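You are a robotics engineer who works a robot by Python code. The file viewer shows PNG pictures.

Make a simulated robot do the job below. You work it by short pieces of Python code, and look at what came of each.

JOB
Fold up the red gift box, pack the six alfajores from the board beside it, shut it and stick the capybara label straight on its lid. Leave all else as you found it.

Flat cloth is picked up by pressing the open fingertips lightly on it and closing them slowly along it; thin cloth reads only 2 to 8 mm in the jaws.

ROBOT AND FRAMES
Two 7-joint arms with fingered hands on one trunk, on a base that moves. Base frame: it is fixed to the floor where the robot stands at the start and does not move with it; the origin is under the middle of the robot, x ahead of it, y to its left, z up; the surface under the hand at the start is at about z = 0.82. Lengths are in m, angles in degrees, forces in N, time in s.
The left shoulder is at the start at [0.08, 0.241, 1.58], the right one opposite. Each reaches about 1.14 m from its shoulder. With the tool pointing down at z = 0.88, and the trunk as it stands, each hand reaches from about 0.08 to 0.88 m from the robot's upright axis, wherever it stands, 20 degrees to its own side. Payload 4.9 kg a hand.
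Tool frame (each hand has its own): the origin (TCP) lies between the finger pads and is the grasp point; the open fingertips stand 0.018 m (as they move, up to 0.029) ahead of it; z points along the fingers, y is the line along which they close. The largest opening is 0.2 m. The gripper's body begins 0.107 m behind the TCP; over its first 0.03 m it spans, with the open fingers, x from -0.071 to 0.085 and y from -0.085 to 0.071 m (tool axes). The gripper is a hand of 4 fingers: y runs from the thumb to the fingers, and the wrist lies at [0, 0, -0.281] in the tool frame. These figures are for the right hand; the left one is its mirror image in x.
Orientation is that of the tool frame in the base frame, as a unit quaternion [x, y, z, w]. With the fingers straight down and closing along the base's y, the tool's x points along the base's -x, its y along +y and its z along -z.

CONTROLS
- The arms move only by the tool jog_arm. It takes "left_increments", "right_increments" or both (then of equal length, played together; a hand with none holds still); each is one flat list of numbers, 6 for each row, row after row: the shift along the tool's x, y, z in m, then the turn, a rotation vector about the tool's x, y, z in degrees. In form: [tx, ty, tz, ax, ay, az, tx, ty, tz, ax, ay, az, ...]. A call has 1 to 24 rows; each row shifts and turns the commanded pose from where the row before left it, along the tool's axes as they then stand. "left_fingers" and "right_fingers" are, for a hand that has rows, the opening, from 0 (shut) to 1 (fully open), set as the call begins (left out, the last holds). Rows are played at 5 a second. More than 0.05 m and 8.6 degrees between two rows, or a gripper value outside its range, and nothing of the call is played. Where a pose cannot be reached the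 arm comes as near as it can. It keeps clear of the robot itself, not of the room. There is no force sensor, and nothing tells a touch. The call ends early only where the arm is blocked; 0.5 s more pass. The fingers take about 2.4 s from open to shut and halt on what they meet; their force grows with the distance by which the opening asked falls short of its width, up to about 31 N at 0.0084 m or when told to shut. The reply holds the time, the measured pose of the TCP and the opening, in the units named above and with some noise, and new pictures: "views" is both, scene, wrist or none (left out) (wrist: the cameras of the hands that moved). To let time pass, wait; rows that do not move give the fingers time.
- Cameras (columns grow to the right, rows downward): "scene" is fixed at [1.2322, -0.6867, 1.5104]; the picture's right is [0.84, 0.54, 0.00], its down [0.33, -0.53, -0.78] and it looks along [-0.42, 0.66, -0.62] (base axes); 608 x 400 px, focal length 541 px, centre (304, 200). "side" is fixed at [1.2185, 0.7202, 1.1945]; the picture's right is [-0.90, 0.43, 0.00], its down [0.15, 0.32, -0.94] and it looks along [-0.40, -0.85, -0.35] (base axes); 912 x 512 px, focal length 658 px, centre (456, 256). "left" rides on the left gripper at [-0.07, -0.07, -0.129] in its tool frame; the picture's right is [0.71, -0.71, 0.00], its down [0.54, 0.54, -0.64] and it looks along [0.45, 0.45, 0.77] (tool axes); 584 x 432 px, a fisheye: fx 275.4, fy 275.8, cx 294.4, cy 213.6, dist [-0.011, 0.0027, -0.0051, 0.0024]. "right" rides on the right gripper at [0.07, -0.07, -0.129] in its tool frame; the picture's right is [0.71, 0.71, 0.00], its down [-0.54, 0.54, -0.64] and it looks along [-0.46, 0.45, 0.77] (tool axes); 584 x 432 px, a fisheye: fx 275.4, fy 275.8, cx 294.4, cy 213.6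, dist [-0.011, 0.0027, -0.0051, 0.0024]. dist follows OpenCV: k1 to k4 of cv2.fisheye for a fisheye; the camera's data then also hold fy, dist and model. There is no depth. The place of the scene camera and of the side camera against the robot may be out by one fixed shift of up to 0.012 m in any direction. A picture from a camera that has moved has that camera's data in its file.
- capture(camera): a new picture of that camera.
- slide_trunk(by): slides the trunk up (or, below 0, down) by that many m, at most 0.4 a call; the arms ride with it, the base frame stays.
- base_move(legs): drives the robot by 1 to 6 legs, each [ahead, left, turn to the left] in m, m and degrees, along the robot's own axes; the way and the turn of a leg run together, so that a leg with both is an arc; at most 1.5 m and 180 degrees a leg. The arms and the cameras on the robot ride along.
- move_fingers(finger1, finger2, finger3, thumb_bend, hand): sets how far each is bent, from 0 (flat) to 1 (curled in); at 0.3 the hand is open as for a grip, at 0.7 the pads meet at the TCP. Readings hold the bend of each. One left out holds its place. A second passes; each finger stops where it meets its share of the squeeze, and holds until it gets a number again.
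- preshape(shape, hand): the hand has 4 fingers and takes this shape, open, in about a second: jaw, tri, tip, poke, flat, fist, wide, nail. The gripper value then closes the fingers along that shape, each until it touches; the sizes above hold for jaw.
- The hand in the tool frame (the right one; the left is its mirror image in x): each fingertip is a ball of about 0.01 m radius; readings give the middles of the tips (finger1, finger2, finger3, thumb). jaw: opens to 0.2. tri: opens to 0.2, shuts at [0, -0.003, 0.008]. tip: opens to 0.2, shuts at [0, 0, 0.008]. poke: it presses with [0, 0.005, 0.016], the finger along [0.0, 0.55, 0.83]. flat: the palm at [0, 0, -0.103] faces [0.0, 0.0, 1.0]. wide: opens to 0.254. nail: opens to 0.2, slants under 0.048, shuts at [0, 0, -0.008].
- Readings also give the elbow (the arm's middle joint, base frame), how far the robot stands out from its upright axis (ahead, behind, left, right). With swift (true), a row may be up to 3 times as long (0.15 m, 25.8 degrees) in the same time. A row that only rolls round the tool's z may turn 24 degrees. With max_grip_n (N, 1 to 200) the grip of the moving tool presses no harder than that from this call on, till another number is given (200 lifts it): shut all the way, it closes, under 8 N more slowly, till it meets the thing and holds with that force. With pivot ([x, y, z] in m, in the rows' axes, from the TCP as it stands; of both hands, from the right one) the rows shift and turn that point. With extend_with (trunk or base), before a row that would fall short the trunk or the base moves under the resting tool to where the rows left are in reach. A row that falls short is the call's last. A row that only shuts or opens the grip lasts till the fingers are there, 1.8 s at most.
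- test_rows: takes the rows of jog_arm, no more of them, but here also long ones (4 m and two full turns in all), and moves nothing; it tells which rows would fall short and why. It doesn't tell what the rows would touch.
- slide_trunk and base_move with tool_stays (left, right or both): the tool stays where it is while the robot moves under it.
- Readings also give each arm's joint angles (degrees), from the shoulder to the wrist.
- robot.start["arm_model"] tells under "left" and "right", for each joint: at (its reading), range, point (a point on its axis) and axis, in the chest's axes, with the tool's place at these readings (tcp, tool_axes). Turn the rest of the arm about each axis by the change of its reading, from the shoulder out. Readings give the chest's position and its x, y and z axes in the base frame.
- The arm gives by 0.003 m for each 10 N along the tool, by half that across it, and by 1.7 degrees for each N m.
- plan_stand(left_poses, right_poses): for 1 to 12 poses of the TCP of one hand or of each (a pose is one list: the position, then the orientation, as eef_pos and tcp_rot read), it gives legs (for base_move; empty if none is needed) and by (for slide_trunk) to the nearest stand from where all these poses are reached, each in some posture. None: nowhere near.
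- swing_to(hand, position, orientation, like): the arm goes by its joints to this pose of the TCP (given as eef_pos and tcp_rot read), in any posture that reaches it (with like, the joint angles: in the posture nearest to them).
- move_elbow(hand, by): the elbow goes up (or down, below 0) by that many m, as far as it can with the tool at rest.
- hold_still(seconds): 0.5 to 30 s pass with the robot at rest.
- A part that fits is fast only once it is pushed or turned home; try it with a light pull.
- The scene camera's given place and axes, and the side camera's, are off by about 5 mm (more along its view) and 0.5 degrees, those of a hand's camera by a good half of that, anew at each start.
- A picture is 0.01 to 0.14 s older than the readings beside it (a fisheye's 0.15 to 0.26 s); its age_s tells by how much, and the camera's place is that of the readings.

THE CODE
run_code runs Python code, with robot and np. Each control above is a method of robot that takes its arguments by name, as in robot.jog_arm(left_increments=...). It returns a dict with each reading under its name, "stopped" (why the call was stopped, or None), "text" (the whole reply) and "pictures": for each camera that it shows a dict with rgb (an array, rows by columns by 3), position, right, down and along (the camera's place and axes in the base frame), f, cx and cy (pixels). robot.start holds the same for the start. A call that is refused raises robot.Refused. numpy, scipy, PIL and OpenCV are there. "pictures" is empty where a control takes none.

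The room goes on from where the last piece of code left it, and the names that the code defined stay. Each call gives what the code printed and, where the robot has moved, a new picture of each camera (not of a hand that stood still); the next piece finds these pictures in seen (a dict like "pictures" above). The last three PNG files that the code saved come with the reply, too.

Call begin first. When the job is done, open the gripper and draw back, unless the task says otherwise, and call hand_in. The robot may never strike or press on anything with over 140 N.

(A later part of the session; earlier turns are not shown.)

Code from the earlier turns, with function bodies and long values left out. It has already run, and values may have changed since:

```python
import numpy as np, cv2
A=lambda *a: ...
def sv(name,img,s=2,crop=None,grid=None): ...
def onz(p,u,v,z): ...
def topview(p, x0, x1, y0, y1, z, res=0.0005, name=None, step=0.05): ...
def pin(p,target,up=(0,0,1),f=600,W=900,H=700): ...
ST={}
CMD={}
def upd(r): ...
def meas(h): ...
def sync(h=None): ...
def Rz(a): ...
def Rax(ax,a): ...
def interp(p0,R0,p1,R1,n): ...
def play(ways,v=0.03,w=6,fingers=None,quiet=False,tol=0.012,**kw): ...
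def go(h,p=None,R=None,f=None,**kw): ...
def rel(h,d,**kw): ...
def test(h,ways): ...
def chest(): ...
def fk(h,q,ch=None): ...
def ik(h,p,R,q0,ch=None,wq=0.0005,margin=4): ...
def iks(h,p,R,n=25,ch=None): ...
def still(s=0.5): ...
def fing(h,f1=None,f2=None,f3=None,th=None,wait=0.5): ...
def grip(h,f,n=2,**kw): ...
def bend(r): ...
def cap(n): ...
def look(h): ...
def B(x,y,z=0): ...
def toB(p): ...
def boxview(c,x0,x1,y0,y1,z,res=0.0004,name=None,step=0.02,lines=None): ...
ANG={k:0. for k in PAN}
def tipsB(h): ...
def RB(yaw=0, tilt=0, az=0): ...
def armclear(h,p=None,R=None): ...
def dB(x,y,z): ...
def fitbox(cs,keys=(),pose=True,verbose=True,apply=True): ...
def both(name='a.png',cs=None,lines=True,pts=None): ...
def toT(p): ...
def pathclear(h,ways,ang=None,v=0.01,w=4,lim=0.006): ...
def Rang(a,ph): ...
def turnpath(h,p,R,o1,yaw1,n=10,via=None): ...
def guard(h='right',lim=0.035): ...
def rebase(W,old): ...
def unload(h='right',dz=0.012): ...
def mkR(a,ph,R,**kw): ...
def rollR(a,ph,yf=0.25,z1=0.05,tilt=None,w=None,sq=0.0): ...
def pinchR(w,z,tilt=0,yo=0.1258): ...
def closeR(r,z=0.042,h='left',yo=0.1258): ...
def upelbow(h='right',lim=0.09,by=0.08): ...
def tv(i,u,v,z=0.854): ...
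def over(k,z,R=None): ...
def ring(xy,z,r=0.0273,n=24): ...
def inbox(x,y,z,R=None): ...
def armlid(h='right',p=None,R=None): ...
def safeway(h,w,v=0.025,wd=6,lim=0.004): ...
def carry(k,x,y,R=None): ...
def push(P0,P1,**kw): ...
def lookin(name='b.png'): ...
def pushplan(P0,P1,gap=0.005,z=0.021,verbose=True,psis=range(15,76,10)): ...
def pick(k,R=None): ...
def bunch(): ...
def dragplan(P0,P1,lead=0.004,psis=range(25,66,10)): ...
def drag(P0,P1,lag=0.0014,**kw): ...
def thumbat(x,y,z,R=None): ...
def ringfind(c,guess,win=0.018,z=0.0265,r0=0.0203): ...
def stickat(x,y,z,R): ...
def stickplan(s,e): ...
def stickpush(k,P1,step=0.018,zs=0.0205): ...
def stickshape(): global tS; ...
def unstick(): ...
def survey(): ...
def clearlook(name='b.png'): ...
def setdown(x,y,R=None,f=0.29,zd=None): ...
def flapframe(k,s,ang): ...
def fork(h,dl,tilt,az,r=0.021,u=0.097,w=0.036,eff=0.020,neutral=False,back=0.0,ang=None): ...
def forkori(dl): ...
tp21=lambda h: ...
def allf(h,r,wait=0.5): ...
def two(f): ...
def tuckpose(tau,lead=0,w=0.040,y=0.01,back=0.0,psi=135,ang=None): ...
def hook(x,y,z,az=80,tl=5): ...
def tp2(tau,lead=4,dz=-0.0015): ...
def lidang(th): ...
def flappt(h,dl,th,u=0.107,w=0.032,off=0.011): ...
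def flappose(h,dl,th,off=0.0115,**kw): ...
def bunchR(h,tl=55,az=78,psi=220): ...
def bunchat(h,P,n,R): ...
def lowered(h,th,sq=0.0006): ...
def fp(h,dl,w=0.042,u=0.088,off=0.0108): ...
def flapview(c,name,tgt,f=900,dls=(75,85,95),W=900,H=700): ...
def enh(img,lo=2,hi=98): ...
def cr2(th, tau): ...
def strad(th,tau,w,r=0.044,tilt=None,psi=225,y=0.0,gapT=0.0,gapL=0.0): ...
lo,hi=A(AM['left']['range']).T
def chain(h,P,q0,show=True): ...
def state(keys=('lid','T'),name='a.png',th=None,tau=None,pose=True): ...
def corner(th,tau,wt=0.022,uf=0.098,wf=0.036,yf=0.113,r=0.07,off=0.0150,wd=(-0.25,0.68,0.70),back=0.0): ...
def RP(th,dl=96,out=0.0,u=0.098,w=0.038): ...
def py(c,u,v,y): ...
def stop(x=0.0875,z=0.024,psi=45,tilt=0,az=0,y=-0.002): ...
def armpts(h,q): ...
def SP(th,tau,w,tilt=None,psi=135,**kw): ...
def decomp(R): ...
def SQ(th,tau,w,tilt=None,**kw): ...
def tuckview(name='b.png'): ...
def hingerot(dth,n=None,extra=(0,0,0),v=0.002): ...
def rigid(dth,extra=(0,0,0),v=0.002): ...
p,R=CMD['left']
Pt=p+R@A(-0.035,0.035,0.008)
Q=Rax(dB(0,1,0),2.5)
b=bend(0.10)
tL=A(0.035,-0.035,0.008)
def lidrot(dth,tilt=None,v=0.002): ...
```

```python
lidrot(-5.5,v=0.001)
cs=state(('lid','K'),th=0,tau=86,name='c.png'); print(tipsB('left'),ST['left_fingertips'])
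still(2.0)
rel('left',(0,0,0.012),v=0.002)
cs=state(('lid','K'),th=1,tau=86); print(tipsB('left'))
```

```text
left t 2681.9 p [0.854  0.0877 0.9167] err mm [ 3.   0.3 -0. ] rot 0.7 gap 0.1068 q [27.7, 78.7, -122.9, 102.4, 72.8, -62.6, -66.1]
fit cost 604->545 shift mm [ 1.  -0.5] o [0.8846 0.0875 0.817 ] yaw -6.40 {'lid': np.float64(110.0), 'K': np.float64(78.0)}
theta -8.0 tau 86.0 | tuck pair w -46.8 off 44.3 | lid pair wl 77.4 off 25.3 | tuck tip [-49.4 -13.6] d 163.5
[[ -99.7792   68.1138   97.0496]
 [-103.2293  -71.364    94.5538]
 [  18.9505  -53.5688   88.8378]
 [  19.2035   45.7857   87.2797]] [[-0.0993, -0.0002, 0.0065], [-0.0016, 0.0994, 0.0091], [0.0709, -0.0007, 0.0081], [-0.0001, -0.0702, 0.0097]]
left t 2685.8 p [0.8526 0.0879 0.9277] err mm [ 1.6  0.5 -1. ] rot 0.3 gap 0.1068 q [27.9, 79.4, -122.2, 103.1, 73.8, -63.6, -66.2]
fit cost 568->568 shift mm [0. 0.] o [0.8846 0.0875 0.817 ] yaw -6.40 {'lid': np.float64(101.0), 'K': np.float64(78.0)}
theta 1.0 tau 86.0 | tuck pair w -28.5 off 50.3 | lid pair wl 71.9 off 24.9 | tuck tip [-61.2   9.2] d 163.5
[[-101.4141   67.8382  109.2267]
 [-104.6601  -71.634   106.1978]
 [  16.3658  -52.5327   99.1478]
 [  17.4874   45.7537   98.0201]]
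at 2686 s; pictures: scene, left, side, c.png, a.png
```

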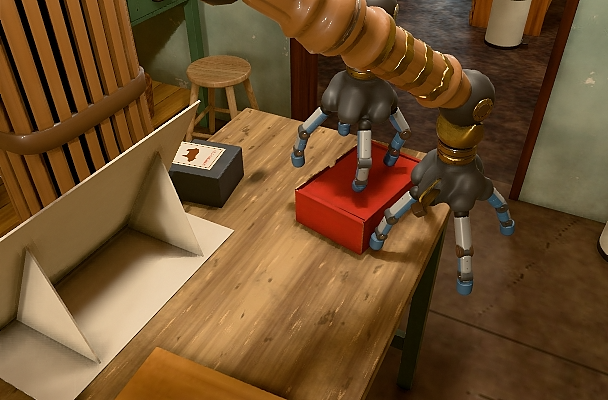

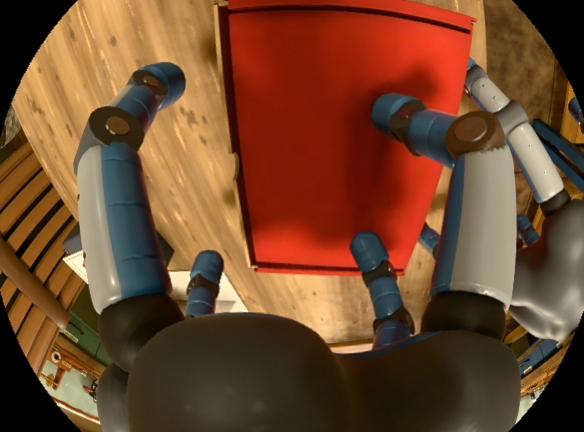

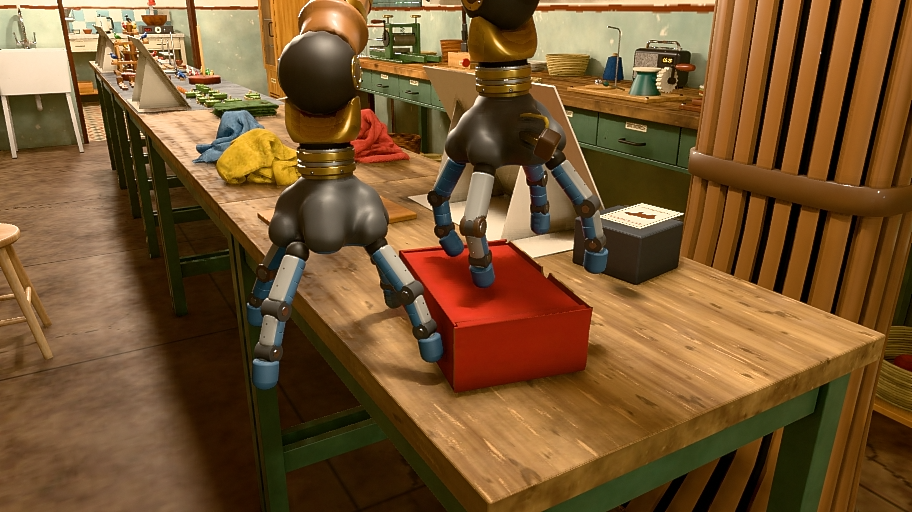

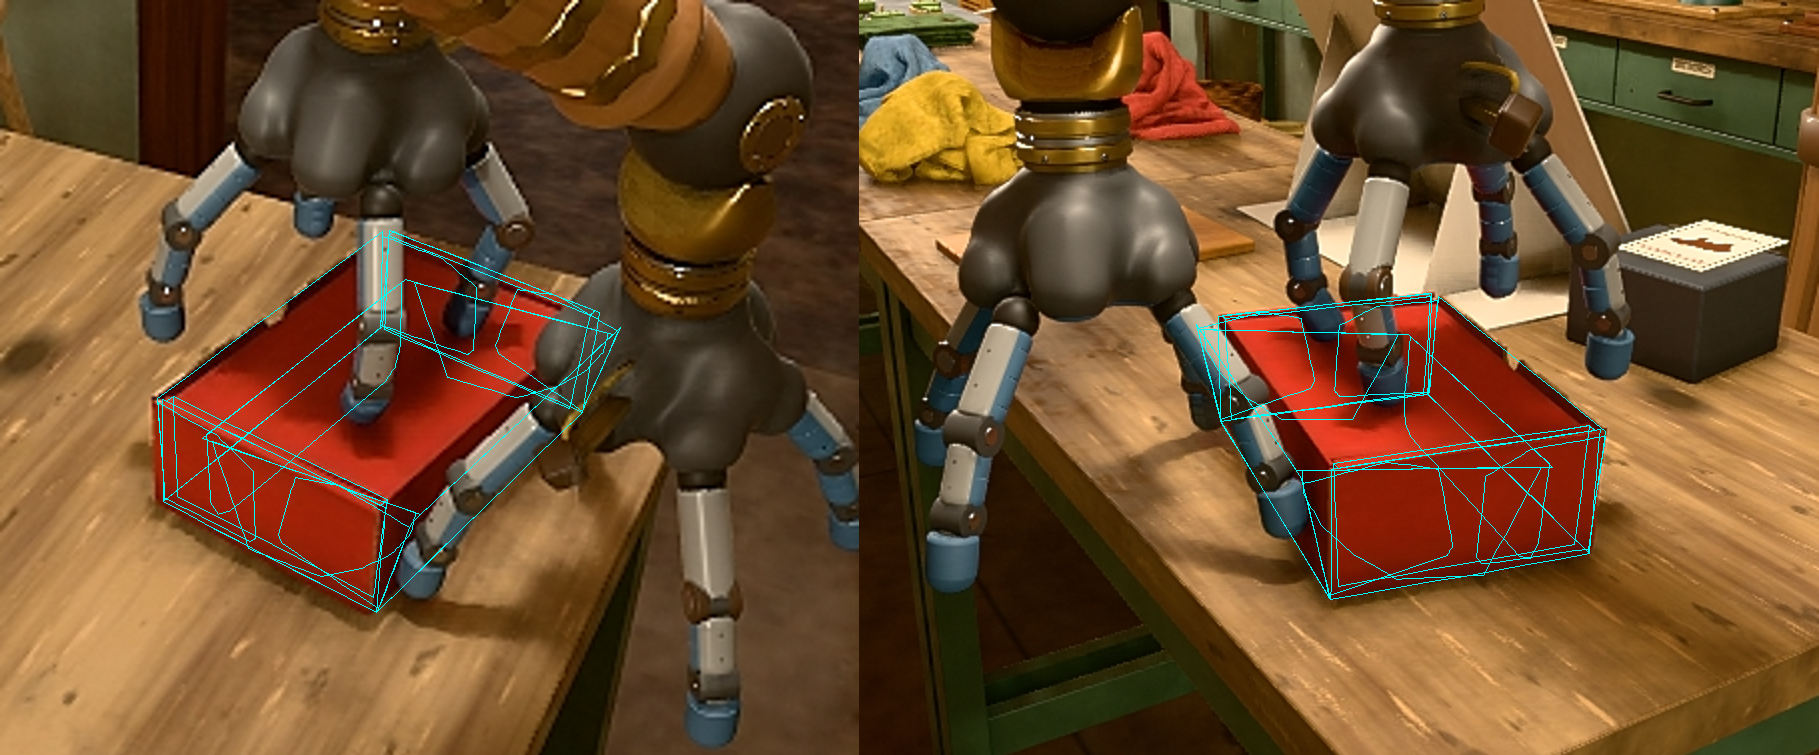

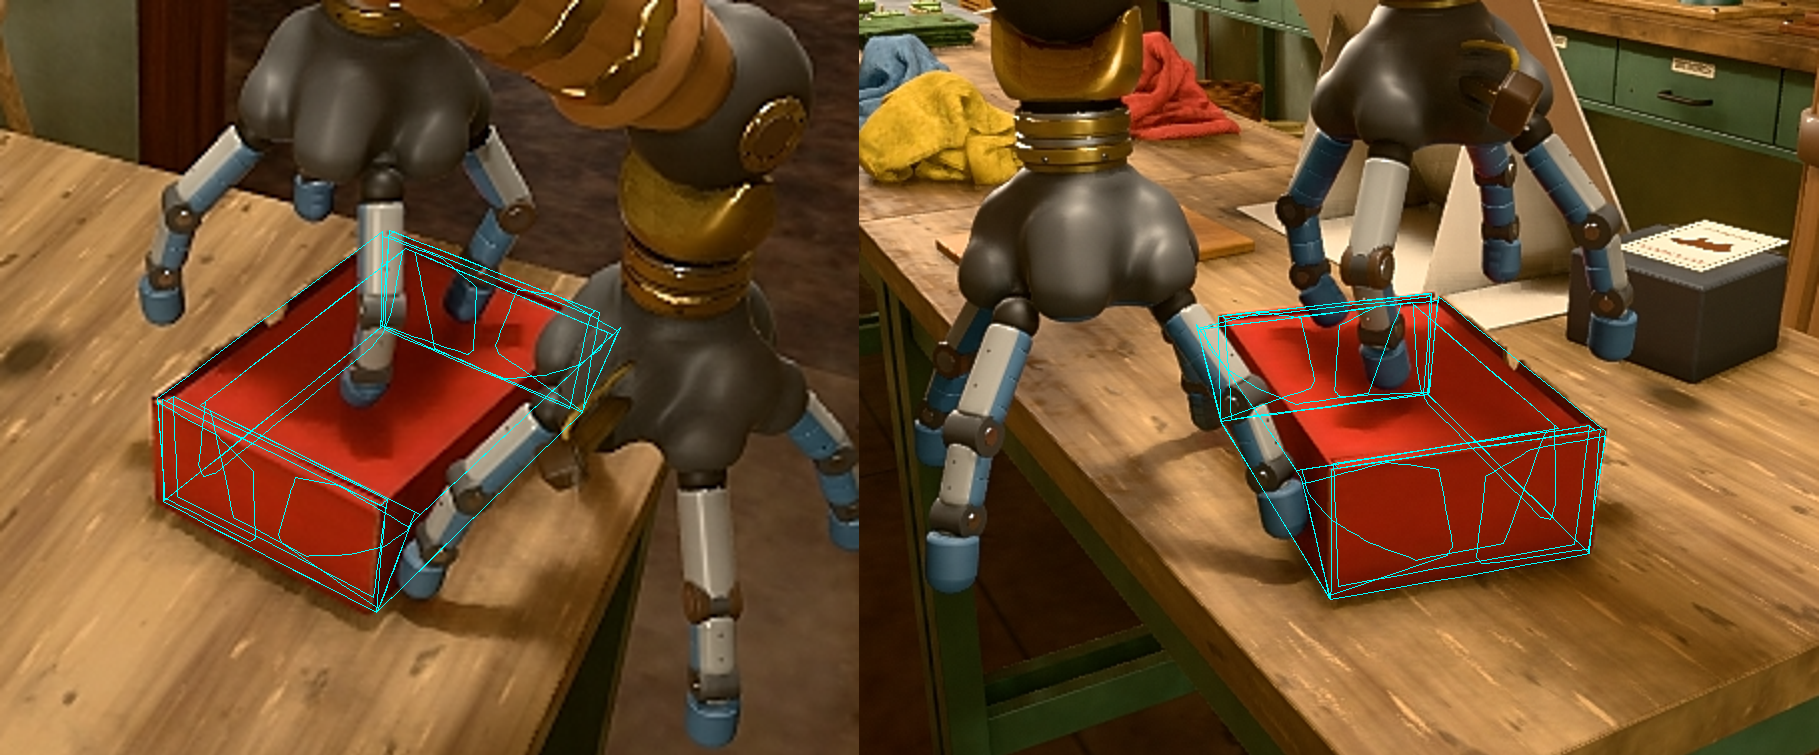

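```python
ANG.update(K=90.0,lid=91.0,T=86,DL=88,DR=88)
p,R=CMD['right']
w=[(p+dB(0.012,0,0.004),R),(p+dB(0.02,0,0.09),R),(p+dB(0.0,-0.16,0.12),R),(p+dB(-0.04,-0.36,0.14),R)]
test('right',w); print([armclear('right',*x)['card'] for x in w])
rel('left',(0,0,0.03),v=0.01,quiet=True)
play({'right':w},v=0.02); guard()
grip('left',1.0,n=1)
go('left',B(-0.0,-0.06,0.20),RB(135,0,0),v=0.02); still(1.0)
cs=[cap('scene'),cap('side')]; fitbox(cs,()); both('a.png',cs)
cl=look('left'); print(toB(cl['position'])); boxview(cl,-0.10,0.10,-0.135,0.135,0.075,res=0.00025,name='b.png')
```

```text
every row is in reach
right fingertips at the last pose, as now bent (base frame): [[0.883, -0.364, 0.978], [0.902, -0.2, 0.99], [1.067, -0.217, 0.989], [1.048, -0.383, 0.979]]
[0.237, 0.291, 0.306, 0.267]
right t 2694.1 p [ 0.9746 -0.2934  0.9915] err mm [-0.3 -1.7  3. ] rot 0.5 gap 0.1511 q [52.0, 92.6, -126.3, 102.0, 86.3, -50.0, -73.0]
left t 2697.3 p [0.8783 0.0248 1.0131] err mm [ 0.4 -3.1 -3.9] rot 0.1 gap 0.2002 q [23.1, 83.6, -115.6, 105.5, 75.8, -67.3, -60.1]
fit cost 428->374 shift mm [-1.  0.] o [0.8836 0.0875 0.817 ] yaw -6.70 {}
[0.0005 0.0392 0.3265]
at 2699 s; pictures: scene, right, left, side, a.png, b.png
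```

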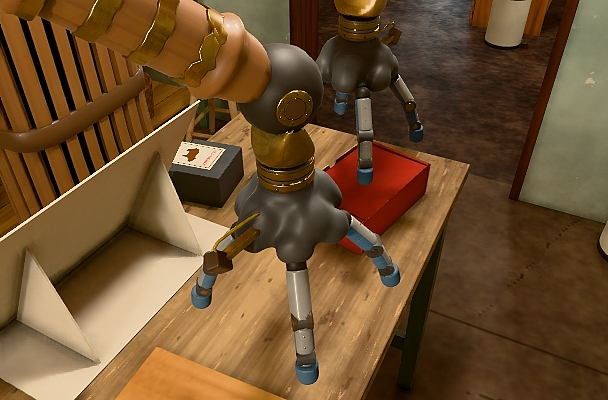

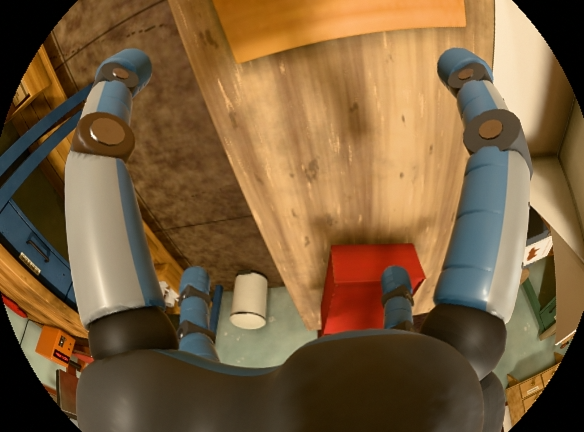

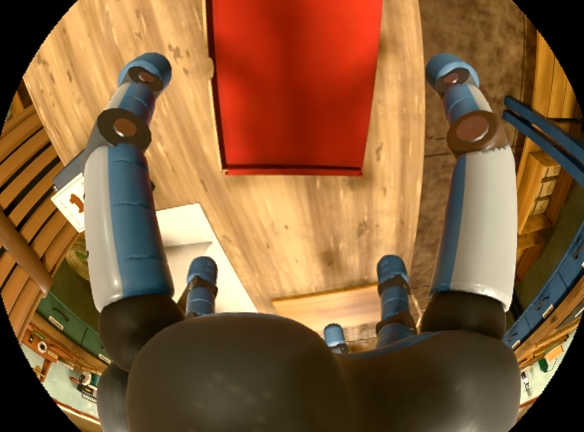

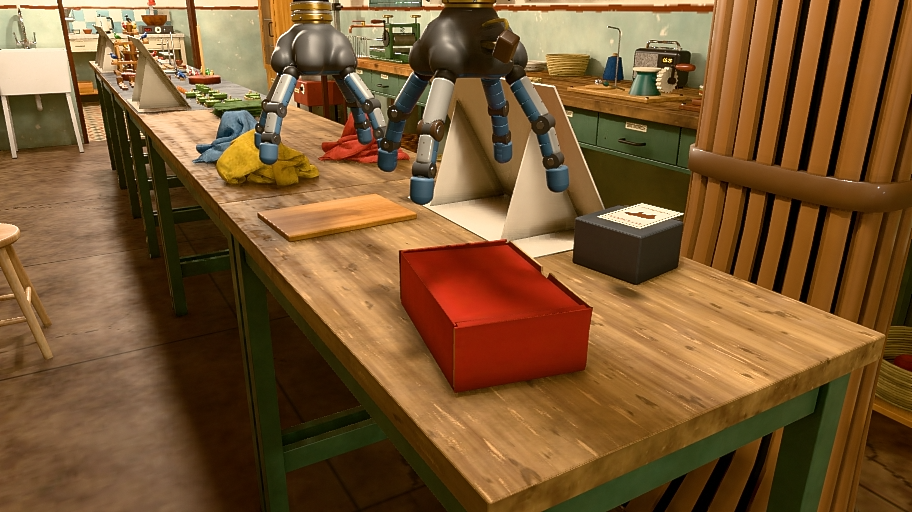

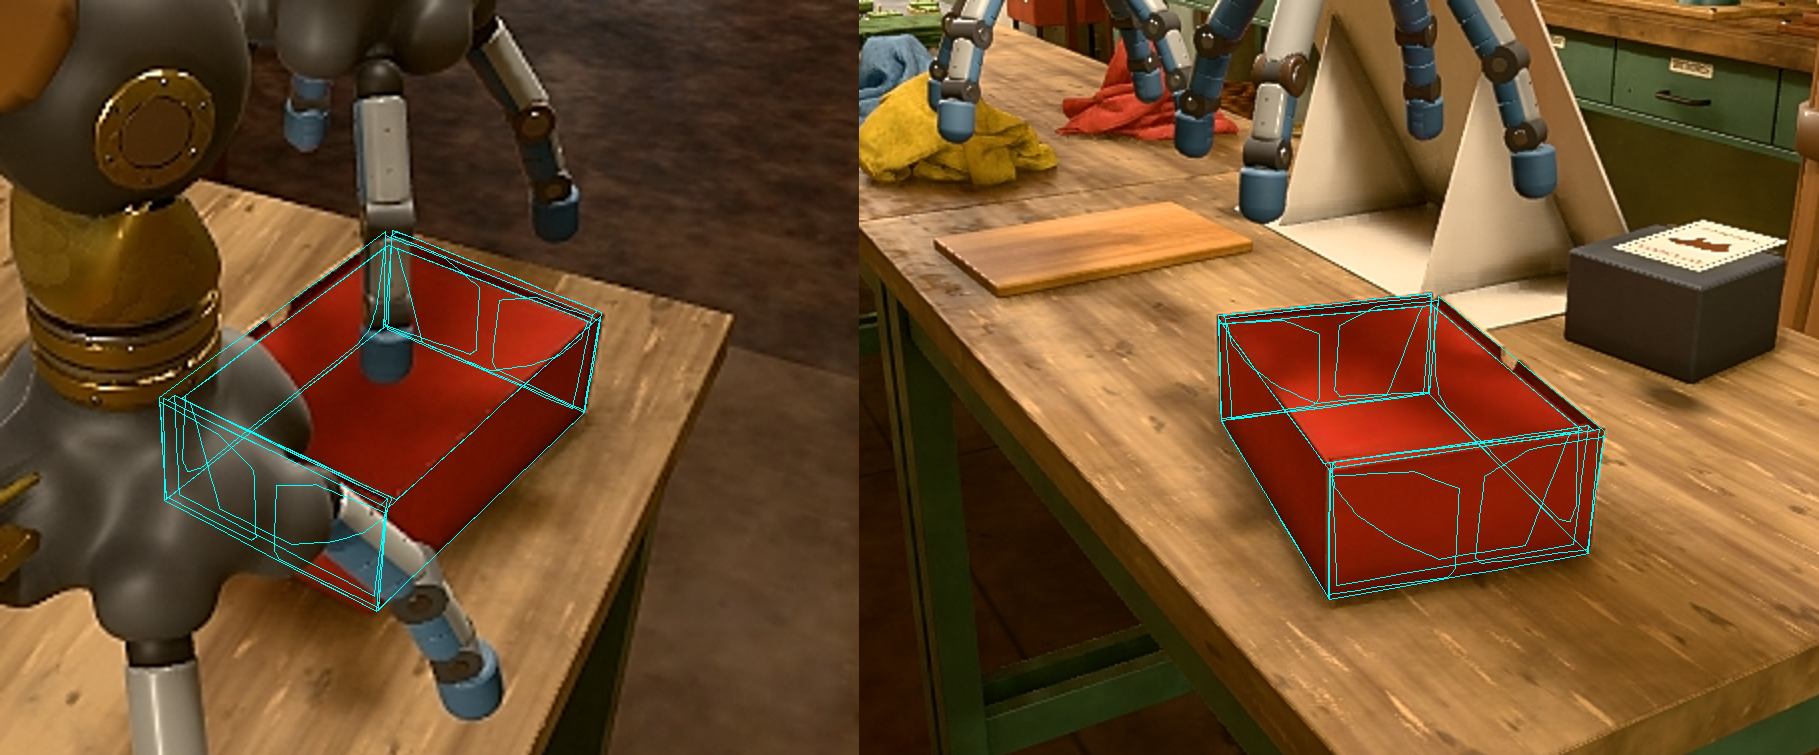

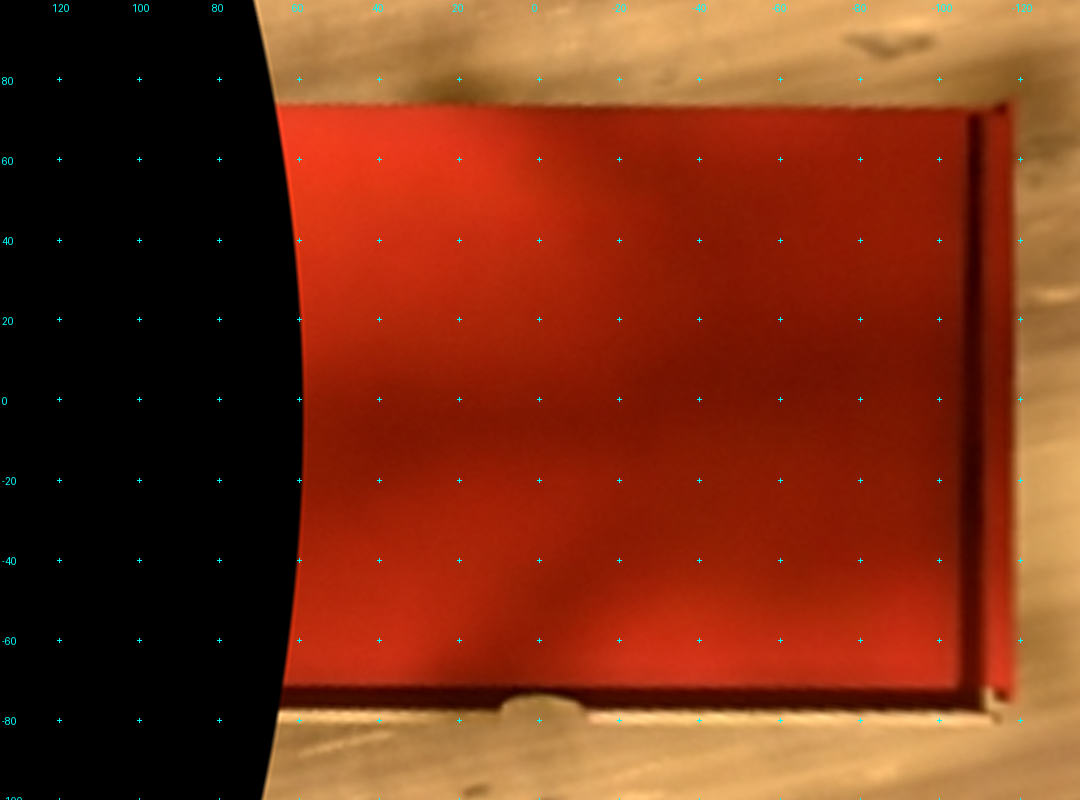

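```python
print(ST.keys())
print({k:ST[k] for k in ST if 'base' in k or 'stand' in k or 'trunk' in k})
Rl=RB(135,0,0)
w=[(A(0.80,0.16,1.05),Rl),(A(0.60,0.14,1.04),Rl)]
test('left',w); print(pathclear('left',w)); print([np.round(q).tolist() for q in chain('left',w,ST['left_joint angles'],False)])
c=cap('scene'); topview(c,0.42,0.68,-0.14,0.10,0.895,res=0.0004,name='a.png',step=0.02)
c=cap('side'); topview(c,0.42,0.68,-0.14,0.10,0.895,res=0.0004,name='b.png',step=0.02)
```

```text
dict_keys(['stopped', 'time', 'left_eef_pos', 'left_tcp_rot', 'left_finger_gap', 'left_shape', 'left_bend', 'left_fingertips', 'left_joint angles', 'left_elbow', 'right_eef_pos', 'right_tcp_rot', 'right_finger_gap', 'right_shape', 'right_bend', 'right_fingertips', 'right_joint angles', 'right_elbow', 'trunk travel left (down, up)', 'robot x, y, heading', 'stands out', 'chest position', 'chest axes', 'arm_model', "right joints allow a turn about the tool's z of", 'taken', "left joints allow a turn about the tool's z of", 'right hand out of reach, approached as far as the arm can', 'left hand out of reach, approached as far as the arm can'])
{'trunk travel left (down, up)': [-0.55, 0.29], 'stands out': [0.748, 0.3, 0.458, 0.666]}
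every row is in reach
left fingertips at the last pose, as now bent (base frame): [[0.532, 0.227, 1.03], [0.514, 0.072, 1.029], [0.668, 0.055, 1.029], [0.687, 0.208, 1.029]]
{}
[[42.0, 90.0, -120.0, 123.0, 73.0, -65.0, -62.0], [23.0, 101.0, -143.0, 143.0, 53.0, -50.0, -20.0]]
at 2699 s; pictures: scene, side, a.png, b.png
```

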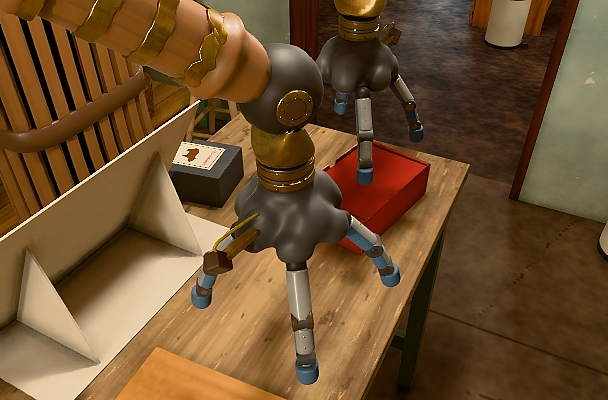

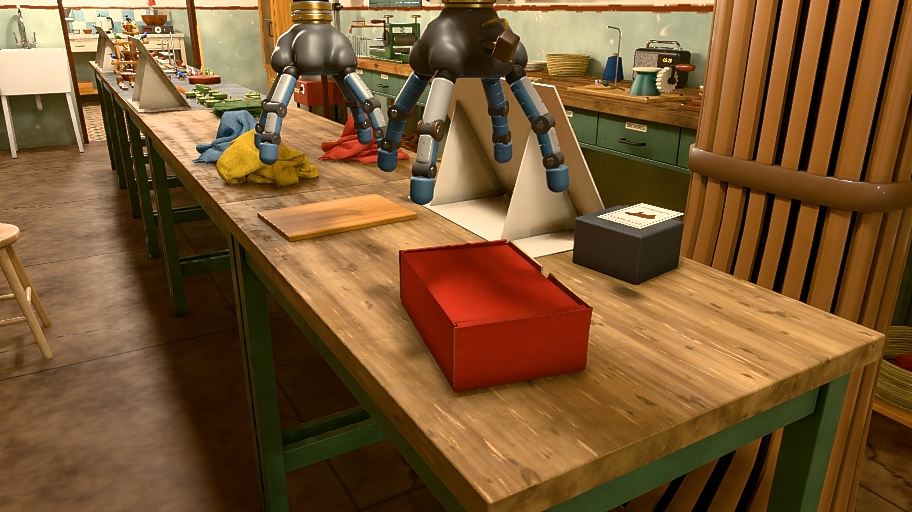

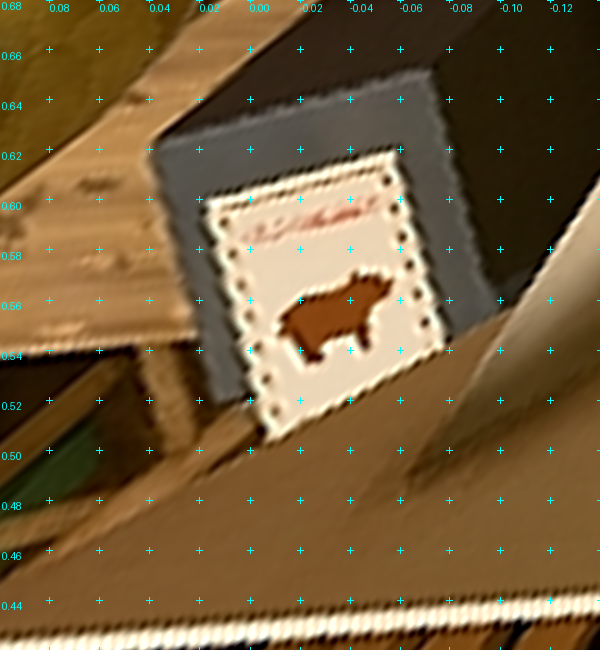

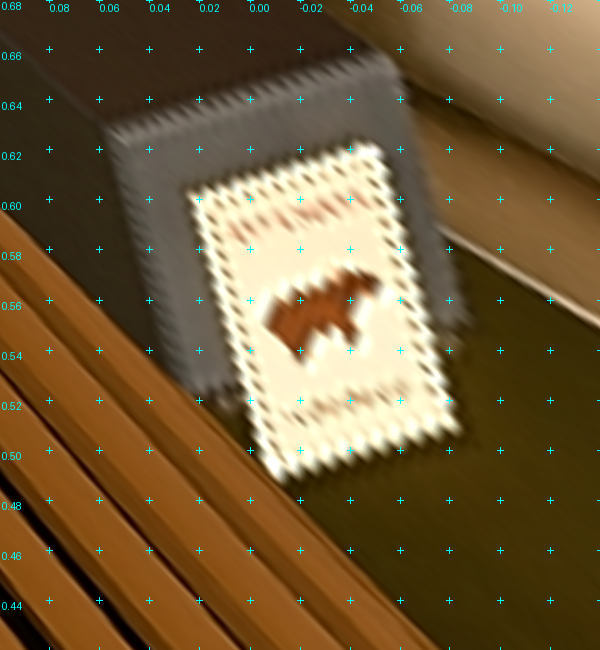

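```python
p,R=CMD['right']; wr=[(A(0.95,-0.32,1.21),R)]
pl,Rl=CMD['left']; wl=[(A(0.86,0.20,1.12),Rl)]
test('right',wr); test('left',wl)
play({'right':wr,'left':wl},v=0.03,fingers={'right':0.2,'left':0.6})
print(ST['robot x, y, heading'],ST['stands out'],ST['right_elbow'],ST['left_elbow'])
cl=look('left'); cr=look('right')
sv('a.png',pin(cl,A(0.1,-0.2,0.5),f=350,W=900,H=700)['rgb'],1)
c=cap('side'); print(onz(c,640,172,0.6),onz(c,690,128,0.88),onz(c,560,100,0.88))
```

```text
every row is in reach
right fingertips at the last pose, as now bent (base frame): [[0.859, -0.392, 1.201], [0.877, -0.228, 1.212], [1.043, -0.246, 1.211], [1.024, -0.411, 1.201]]
every row is in reach
left fingertips at the last pose, as now bent (base frame): [[0.792, 0.286, 1.111], [0.775, 0.131, 1.11], [0.929, 0.115, 1.109], [0.946, 0.269, 1.11]]
right t 2701.5 p [ 0.9491 -0.3173  1.2116] err mm [-0.9  2.7  1.6] rot 0.3 gap 0.0462 q [64.4, 108.4, -108.3, 115.5, 101.8, -62.4, -77.6]
left t 2701.5 p [0.8591 0.1998 1.1229] err mm [-0.9 -0.2  2.9] rot 0.3 gap 0.1195 q [46.0, 96.0, -111.1, 120.1, 84.3, -69.0, -72.8]
[0.3142, -0.0383, 5.6] [0.678, 0.3, 0.62, 0.704] [0.6692, -0.6144, 1.6544] [0.6756, 0.5418, 1.5594]
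[-0.4918 -1.2378  0.6   ] [-0.156 -0.67   0.88 ] [-0.1548 -1.316   0.88  ]
at 2703 s; pictures: scene, right, left, side, a.png
```

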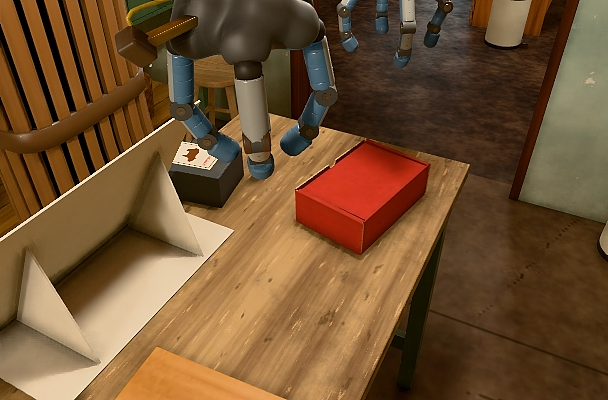

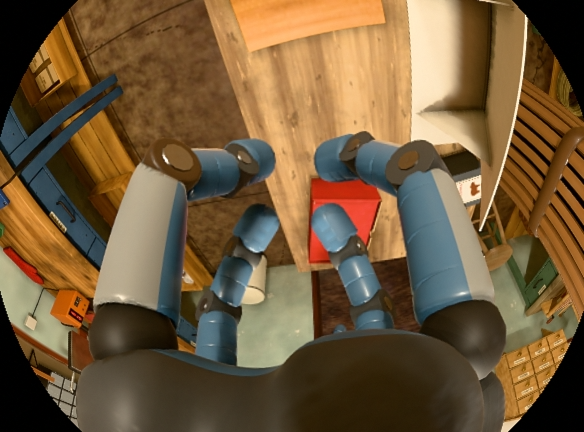

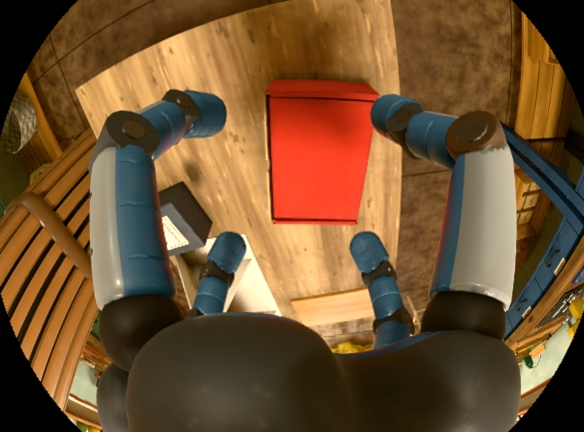

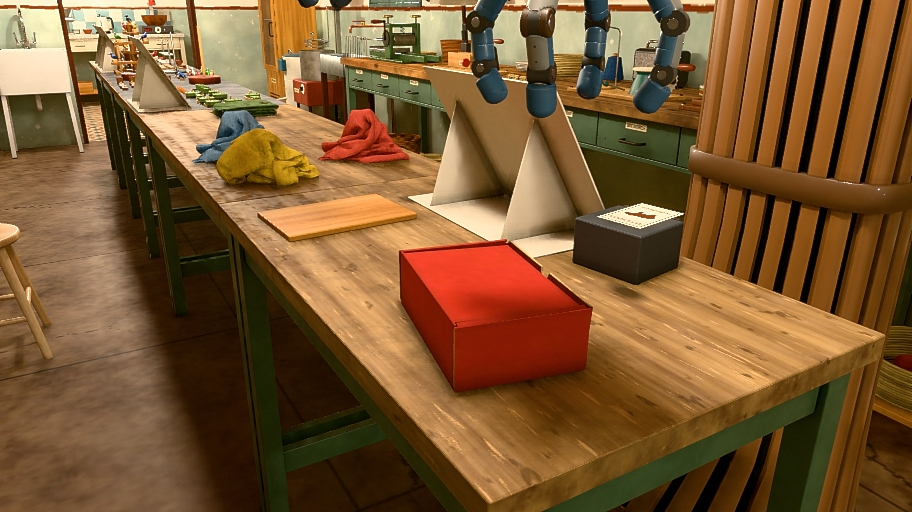

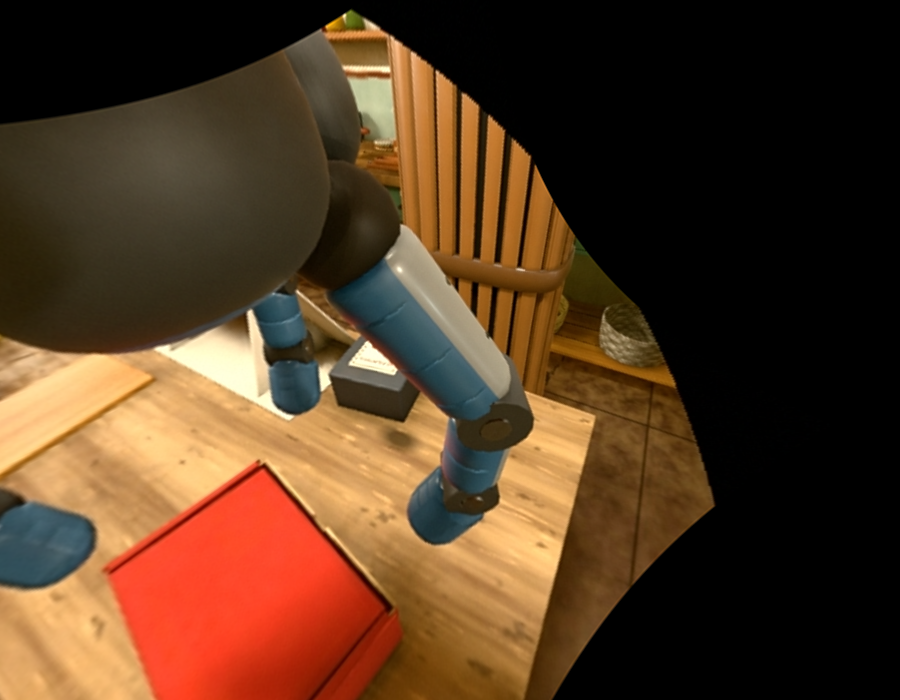

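```python
go('left',A(0.86,0.24,1.17),v=0.03,quiet=True)
def drive(x,y,hd,**kw):
    X,Y,H=ST['robot x, y, heading']; d=Rz(-H)@A(x-X,y-Y,0)
    if abs(hd-H)>0.5:
        legs=[[float(d[0]),float(d[1]),0.0],[0.0,0.0,float(hd-H)]]
    else: legs=[[float(d[0]),float(d[1]),0.0]]
    r=upd(robot.base_move(legs=legs,**kw)); still(0.5); sync(); print(r['stopped'],ST['robot x, y, heading'],np.round(meas('left')[0],3),np.round(meas('right')[0],3))
drive(0.12,-0.08,0)
drive(0.01,-0.27,0)
print(ST['stands out'],ST['left_joint angles'],ST['right_joint angles'],chest()[0])
```

```text
None [0.1221, -0.0759, 0.3] [0.695 0.147 1.171] [ 0.731 -0.418  1.212]
None [0.0093, -0.2687, 0.3] [ 0.582 -0.048  1.171] [ 0.617 -0.613  1.212]
[0.68, 0.3, 0.651, 0.703] [52.1, 99.6, -106.6, 121.7, 89.3, -71.0, -78.6] [64.4, 108.4, -108.3, 115.5, 101.8, -62.4, -77.6] [ 0.0166 -0.2727  1.5272]
at 2710 s; pictures: scene, right, left, side
```

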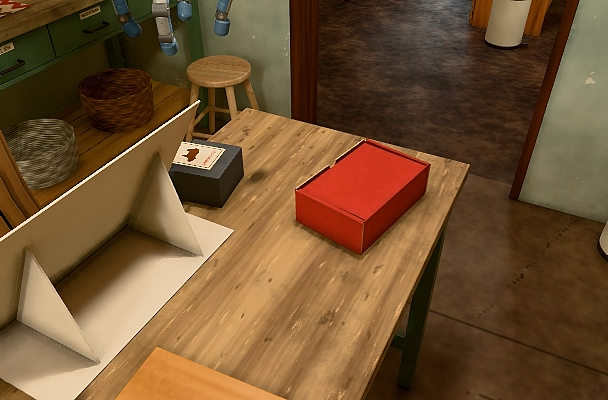

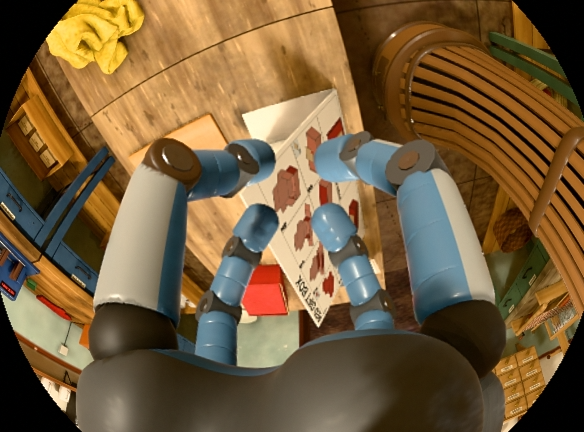

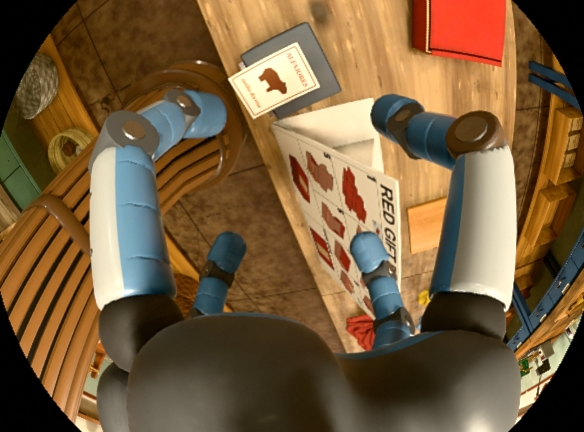

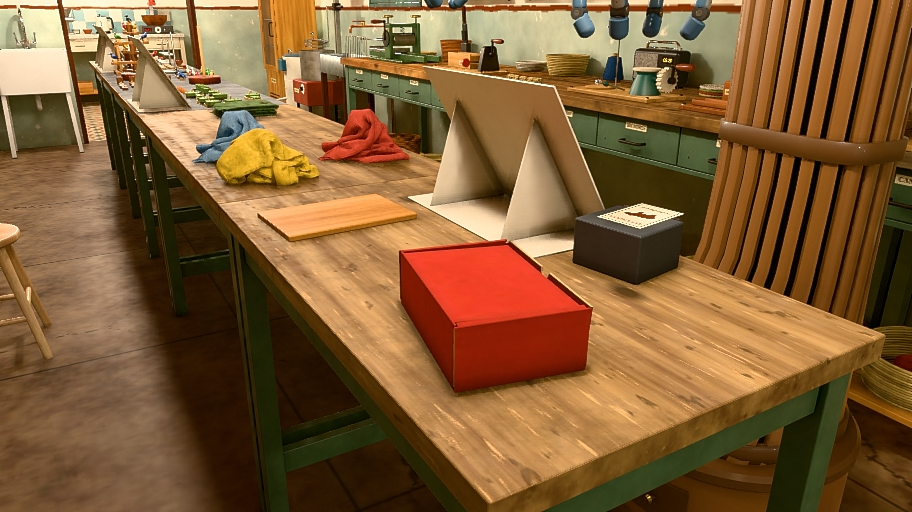

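```python
Rl=CMD['left'][1]
w=[(A(0.54,0.05,1.15),Rl),(A(0.56,0.04,1.02),Rl)]
test('left',w); print(pathclear('left',w))
play({'left':w},v=0.03,fingers={'left':0.8}); still(1.0)
L1=look('left')
go('left',A(0.49,0.0,1.01),v=0.02); still(1.0); L2=look('left')
a=topview(L1,0.47,0.67,-0.12,0.06,0.897,res=0.00022,step=0.02); b=topview(L2,0.47,0.67,-0.12,0.06,0.897,res=0.00022,step=0.02)
sv('a.png',np.hstack([np.array(a),np.array(b)]),1); print(L1['position'],L2['position'])
```

```text
every row is in reach
left fingertips at the last pose, as now bent (base frame): [[0.523, 0.097, 1.012], [0.503, 0.001, 1.011], [0.599, -0.02, 1.012], [0.619, 0.077, 1.012]]
{}
left t 2712.7 p [0.5638 0.0375 1.0222] err mm [ 3.8 -2.5  2.2] rot 0.0 gap 0.1579 q [59.1, 89.9, -119.8, 117.1, 74.9, -63.9, -85.5]
left t 2715.6 p [ 0.4912 -0.0027  1.0123] err mm [ 1.2 -2.7  2.3] rot 0.3 gap 0.1579 q [59.6, 87.8, -123.4, 127.1, 66.1, -65.6, -73.5]
[0.5834 0.134  1.1531] [0.5119 0.0948 1.1421]
at 2717 s; pictures: scene, left, side, a.png
```

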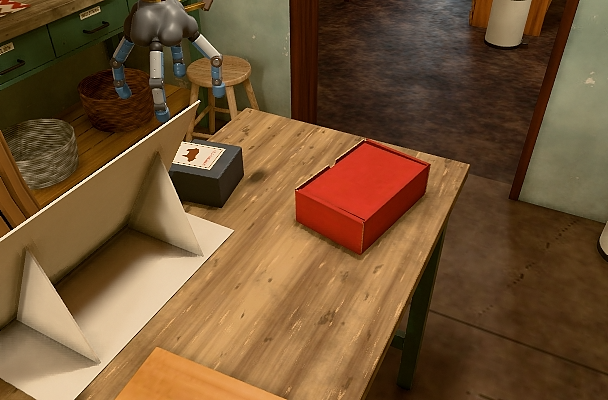

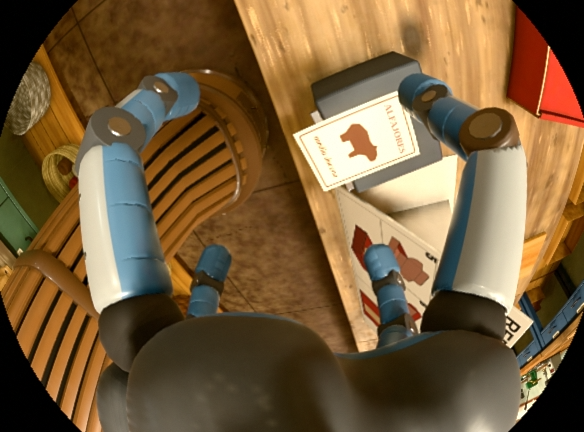

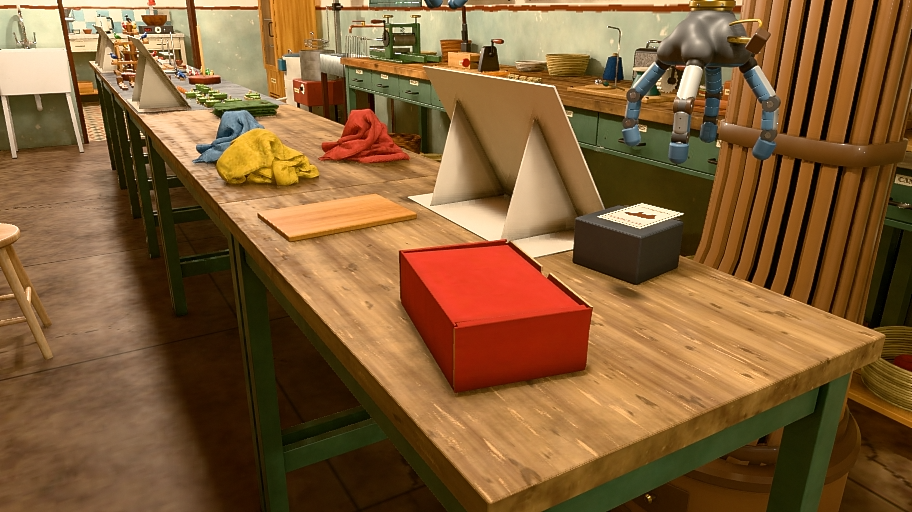

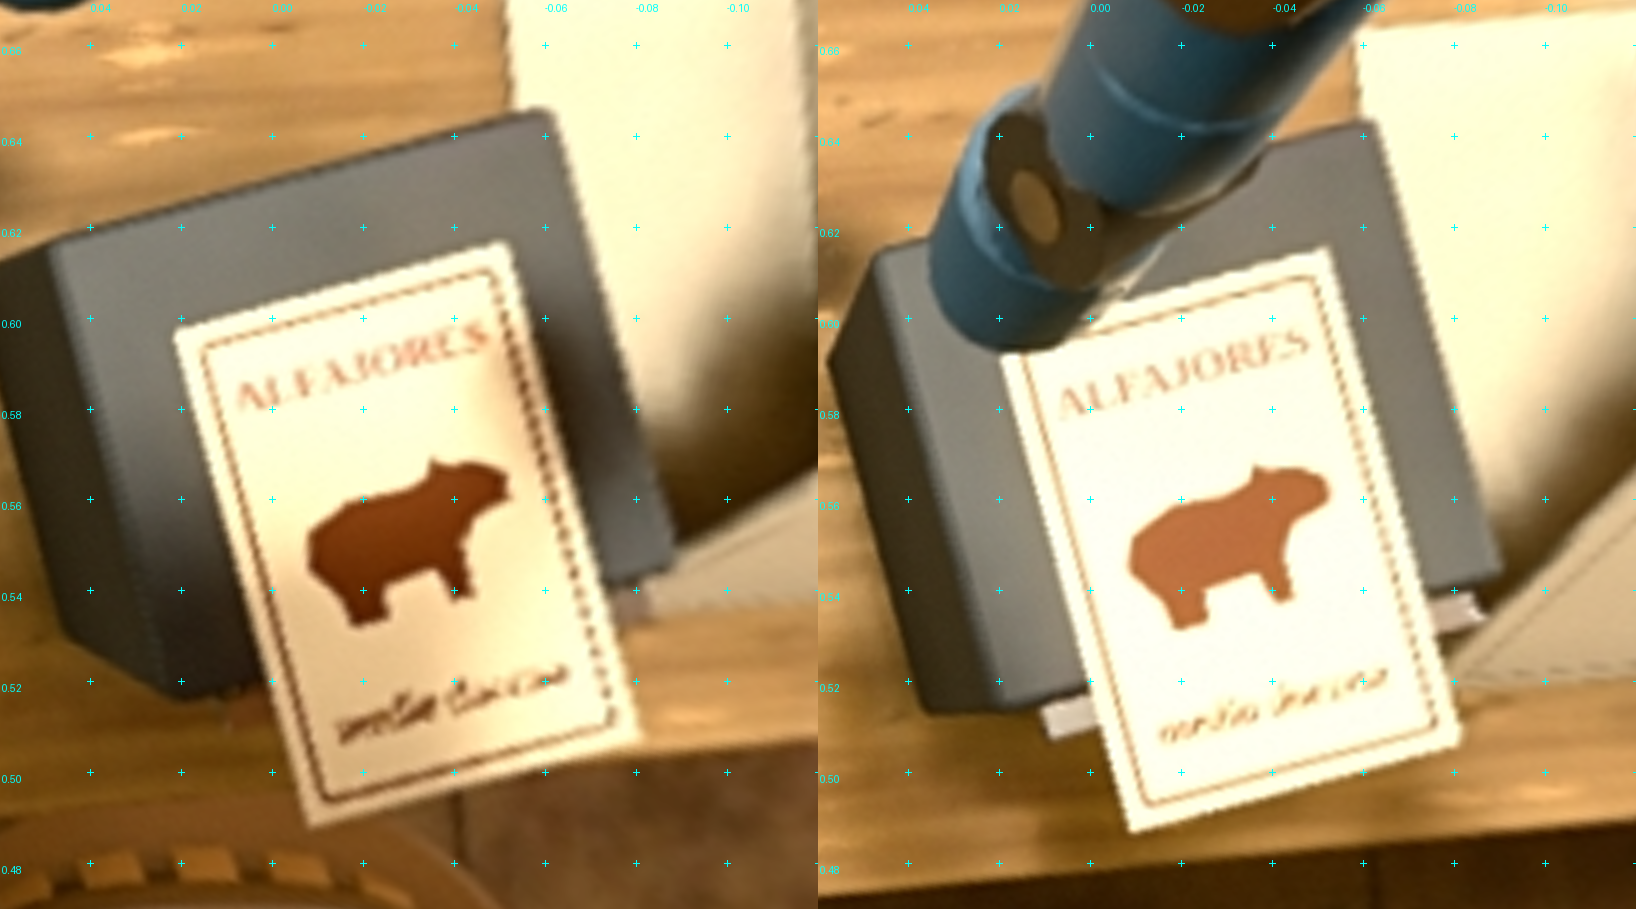

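```python
LY=15.15; LN=A(0.4972,-0.0448,0.895); ex=Rz(LY)@A(1,0,0); ey=Rz(LY)@A(0,1,0); ez=A(0,0,1.)
def Rh(yaw,pitch=0,roll=0):
    z=Rz(yaw)@A(np.cos(np.radians(pitch)),0,-np.sin(np.radians(pitch))); up=Rz(yaw)@A(np.sin(np.radians(pitch)),0,np.cos(np.radians(pitch)))
    up=Rax(z,roll)@up; ct=A(-1,-1,0)/np.sqrt(2); zt=A(0,0,1.)
    return np.array([up,np.cross(z,up),z]).T@np.array([ct,np.cross(zt,ct),zt])
R0=Rh(LY); cp,cR=chest()
for by in (-0.35,-0.45):
  for dz in (0,-0.12):
    ch=(cp+A(0,by+0.269,dz),cR)
    P=[(LN-0.08*ex+0.10*ez,Rh(LY,20)),(LN-0.06*ex,R0),(LN+0.003*ex,R0),(LN-0.04*ex+0.12*ez,Rh(LY,10))]
    res=[]
    for q in iks('left',*P[1],n=14,ch=ch):
        qs=[ik('left',p,R,q,ch) for p,R in P]
        if all(e<0.002 for _,e in qs):
            Q=np.array([x for x,_ in qs]); res.append((round(float(min((Q-lo).min(),(hi-Q).min()))),np.round(q).tolist(),np.round(fk('left',q,ch)[2][3],2).tolist()))
    print(by,dz); [print('   ',x) for x in sorted(res,reverse=True)[:4]]
print(ST['left_joint angles'])
```

```text
-0.35 0
    (15, [-10.0, -39.0, -1.0, 97.0, 43.0, 40.0, 99.0], [-0.16, -0.07, 1.15])
    (15, [-14.0, -39.0, -0.0, 97.0, -133.0, -42.0, -84.0], [-0.15, -0.05, 1.15])
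    (15, [-31.0, -39.0, 3.0, 97.0, -117.0, -51.0, -93.0], [-0.12, 0.02, 1.15])
    (10, [-84.0, -43.0, 10.0, 97.0, 96.0, 88.0, 80.0], [0.07, 0.16, 1.17])
-0.35 -0.12
-0.45 0
    (14, [-23.0, -41.0, 13.0, 97.0, -133.0, -40.0, -75.0], [-0.15, -0.1, 1.16])
    (11, [92.0, -39.0, -10.0, 96.0, 96.0, -69.0, 11.0], [0.1, -0.46, 1.15])
    (5, [-35.0, -43.0, 14.0, 97.0, -120.0, -46.0, -83.0], [-0.13, -0.05, 1.17])
    (4, [101.0, -40.0, -12.0, 96.0, 91.0, -75.0, 11.0], [0.15, -0.46, 1.15])
-0.45 -0.12
[59.6, 87.8, -123.3, 126.9, 66.3, -65.6, -73.7]
at 2717 s; pictures: none, as the robot has not moved
```

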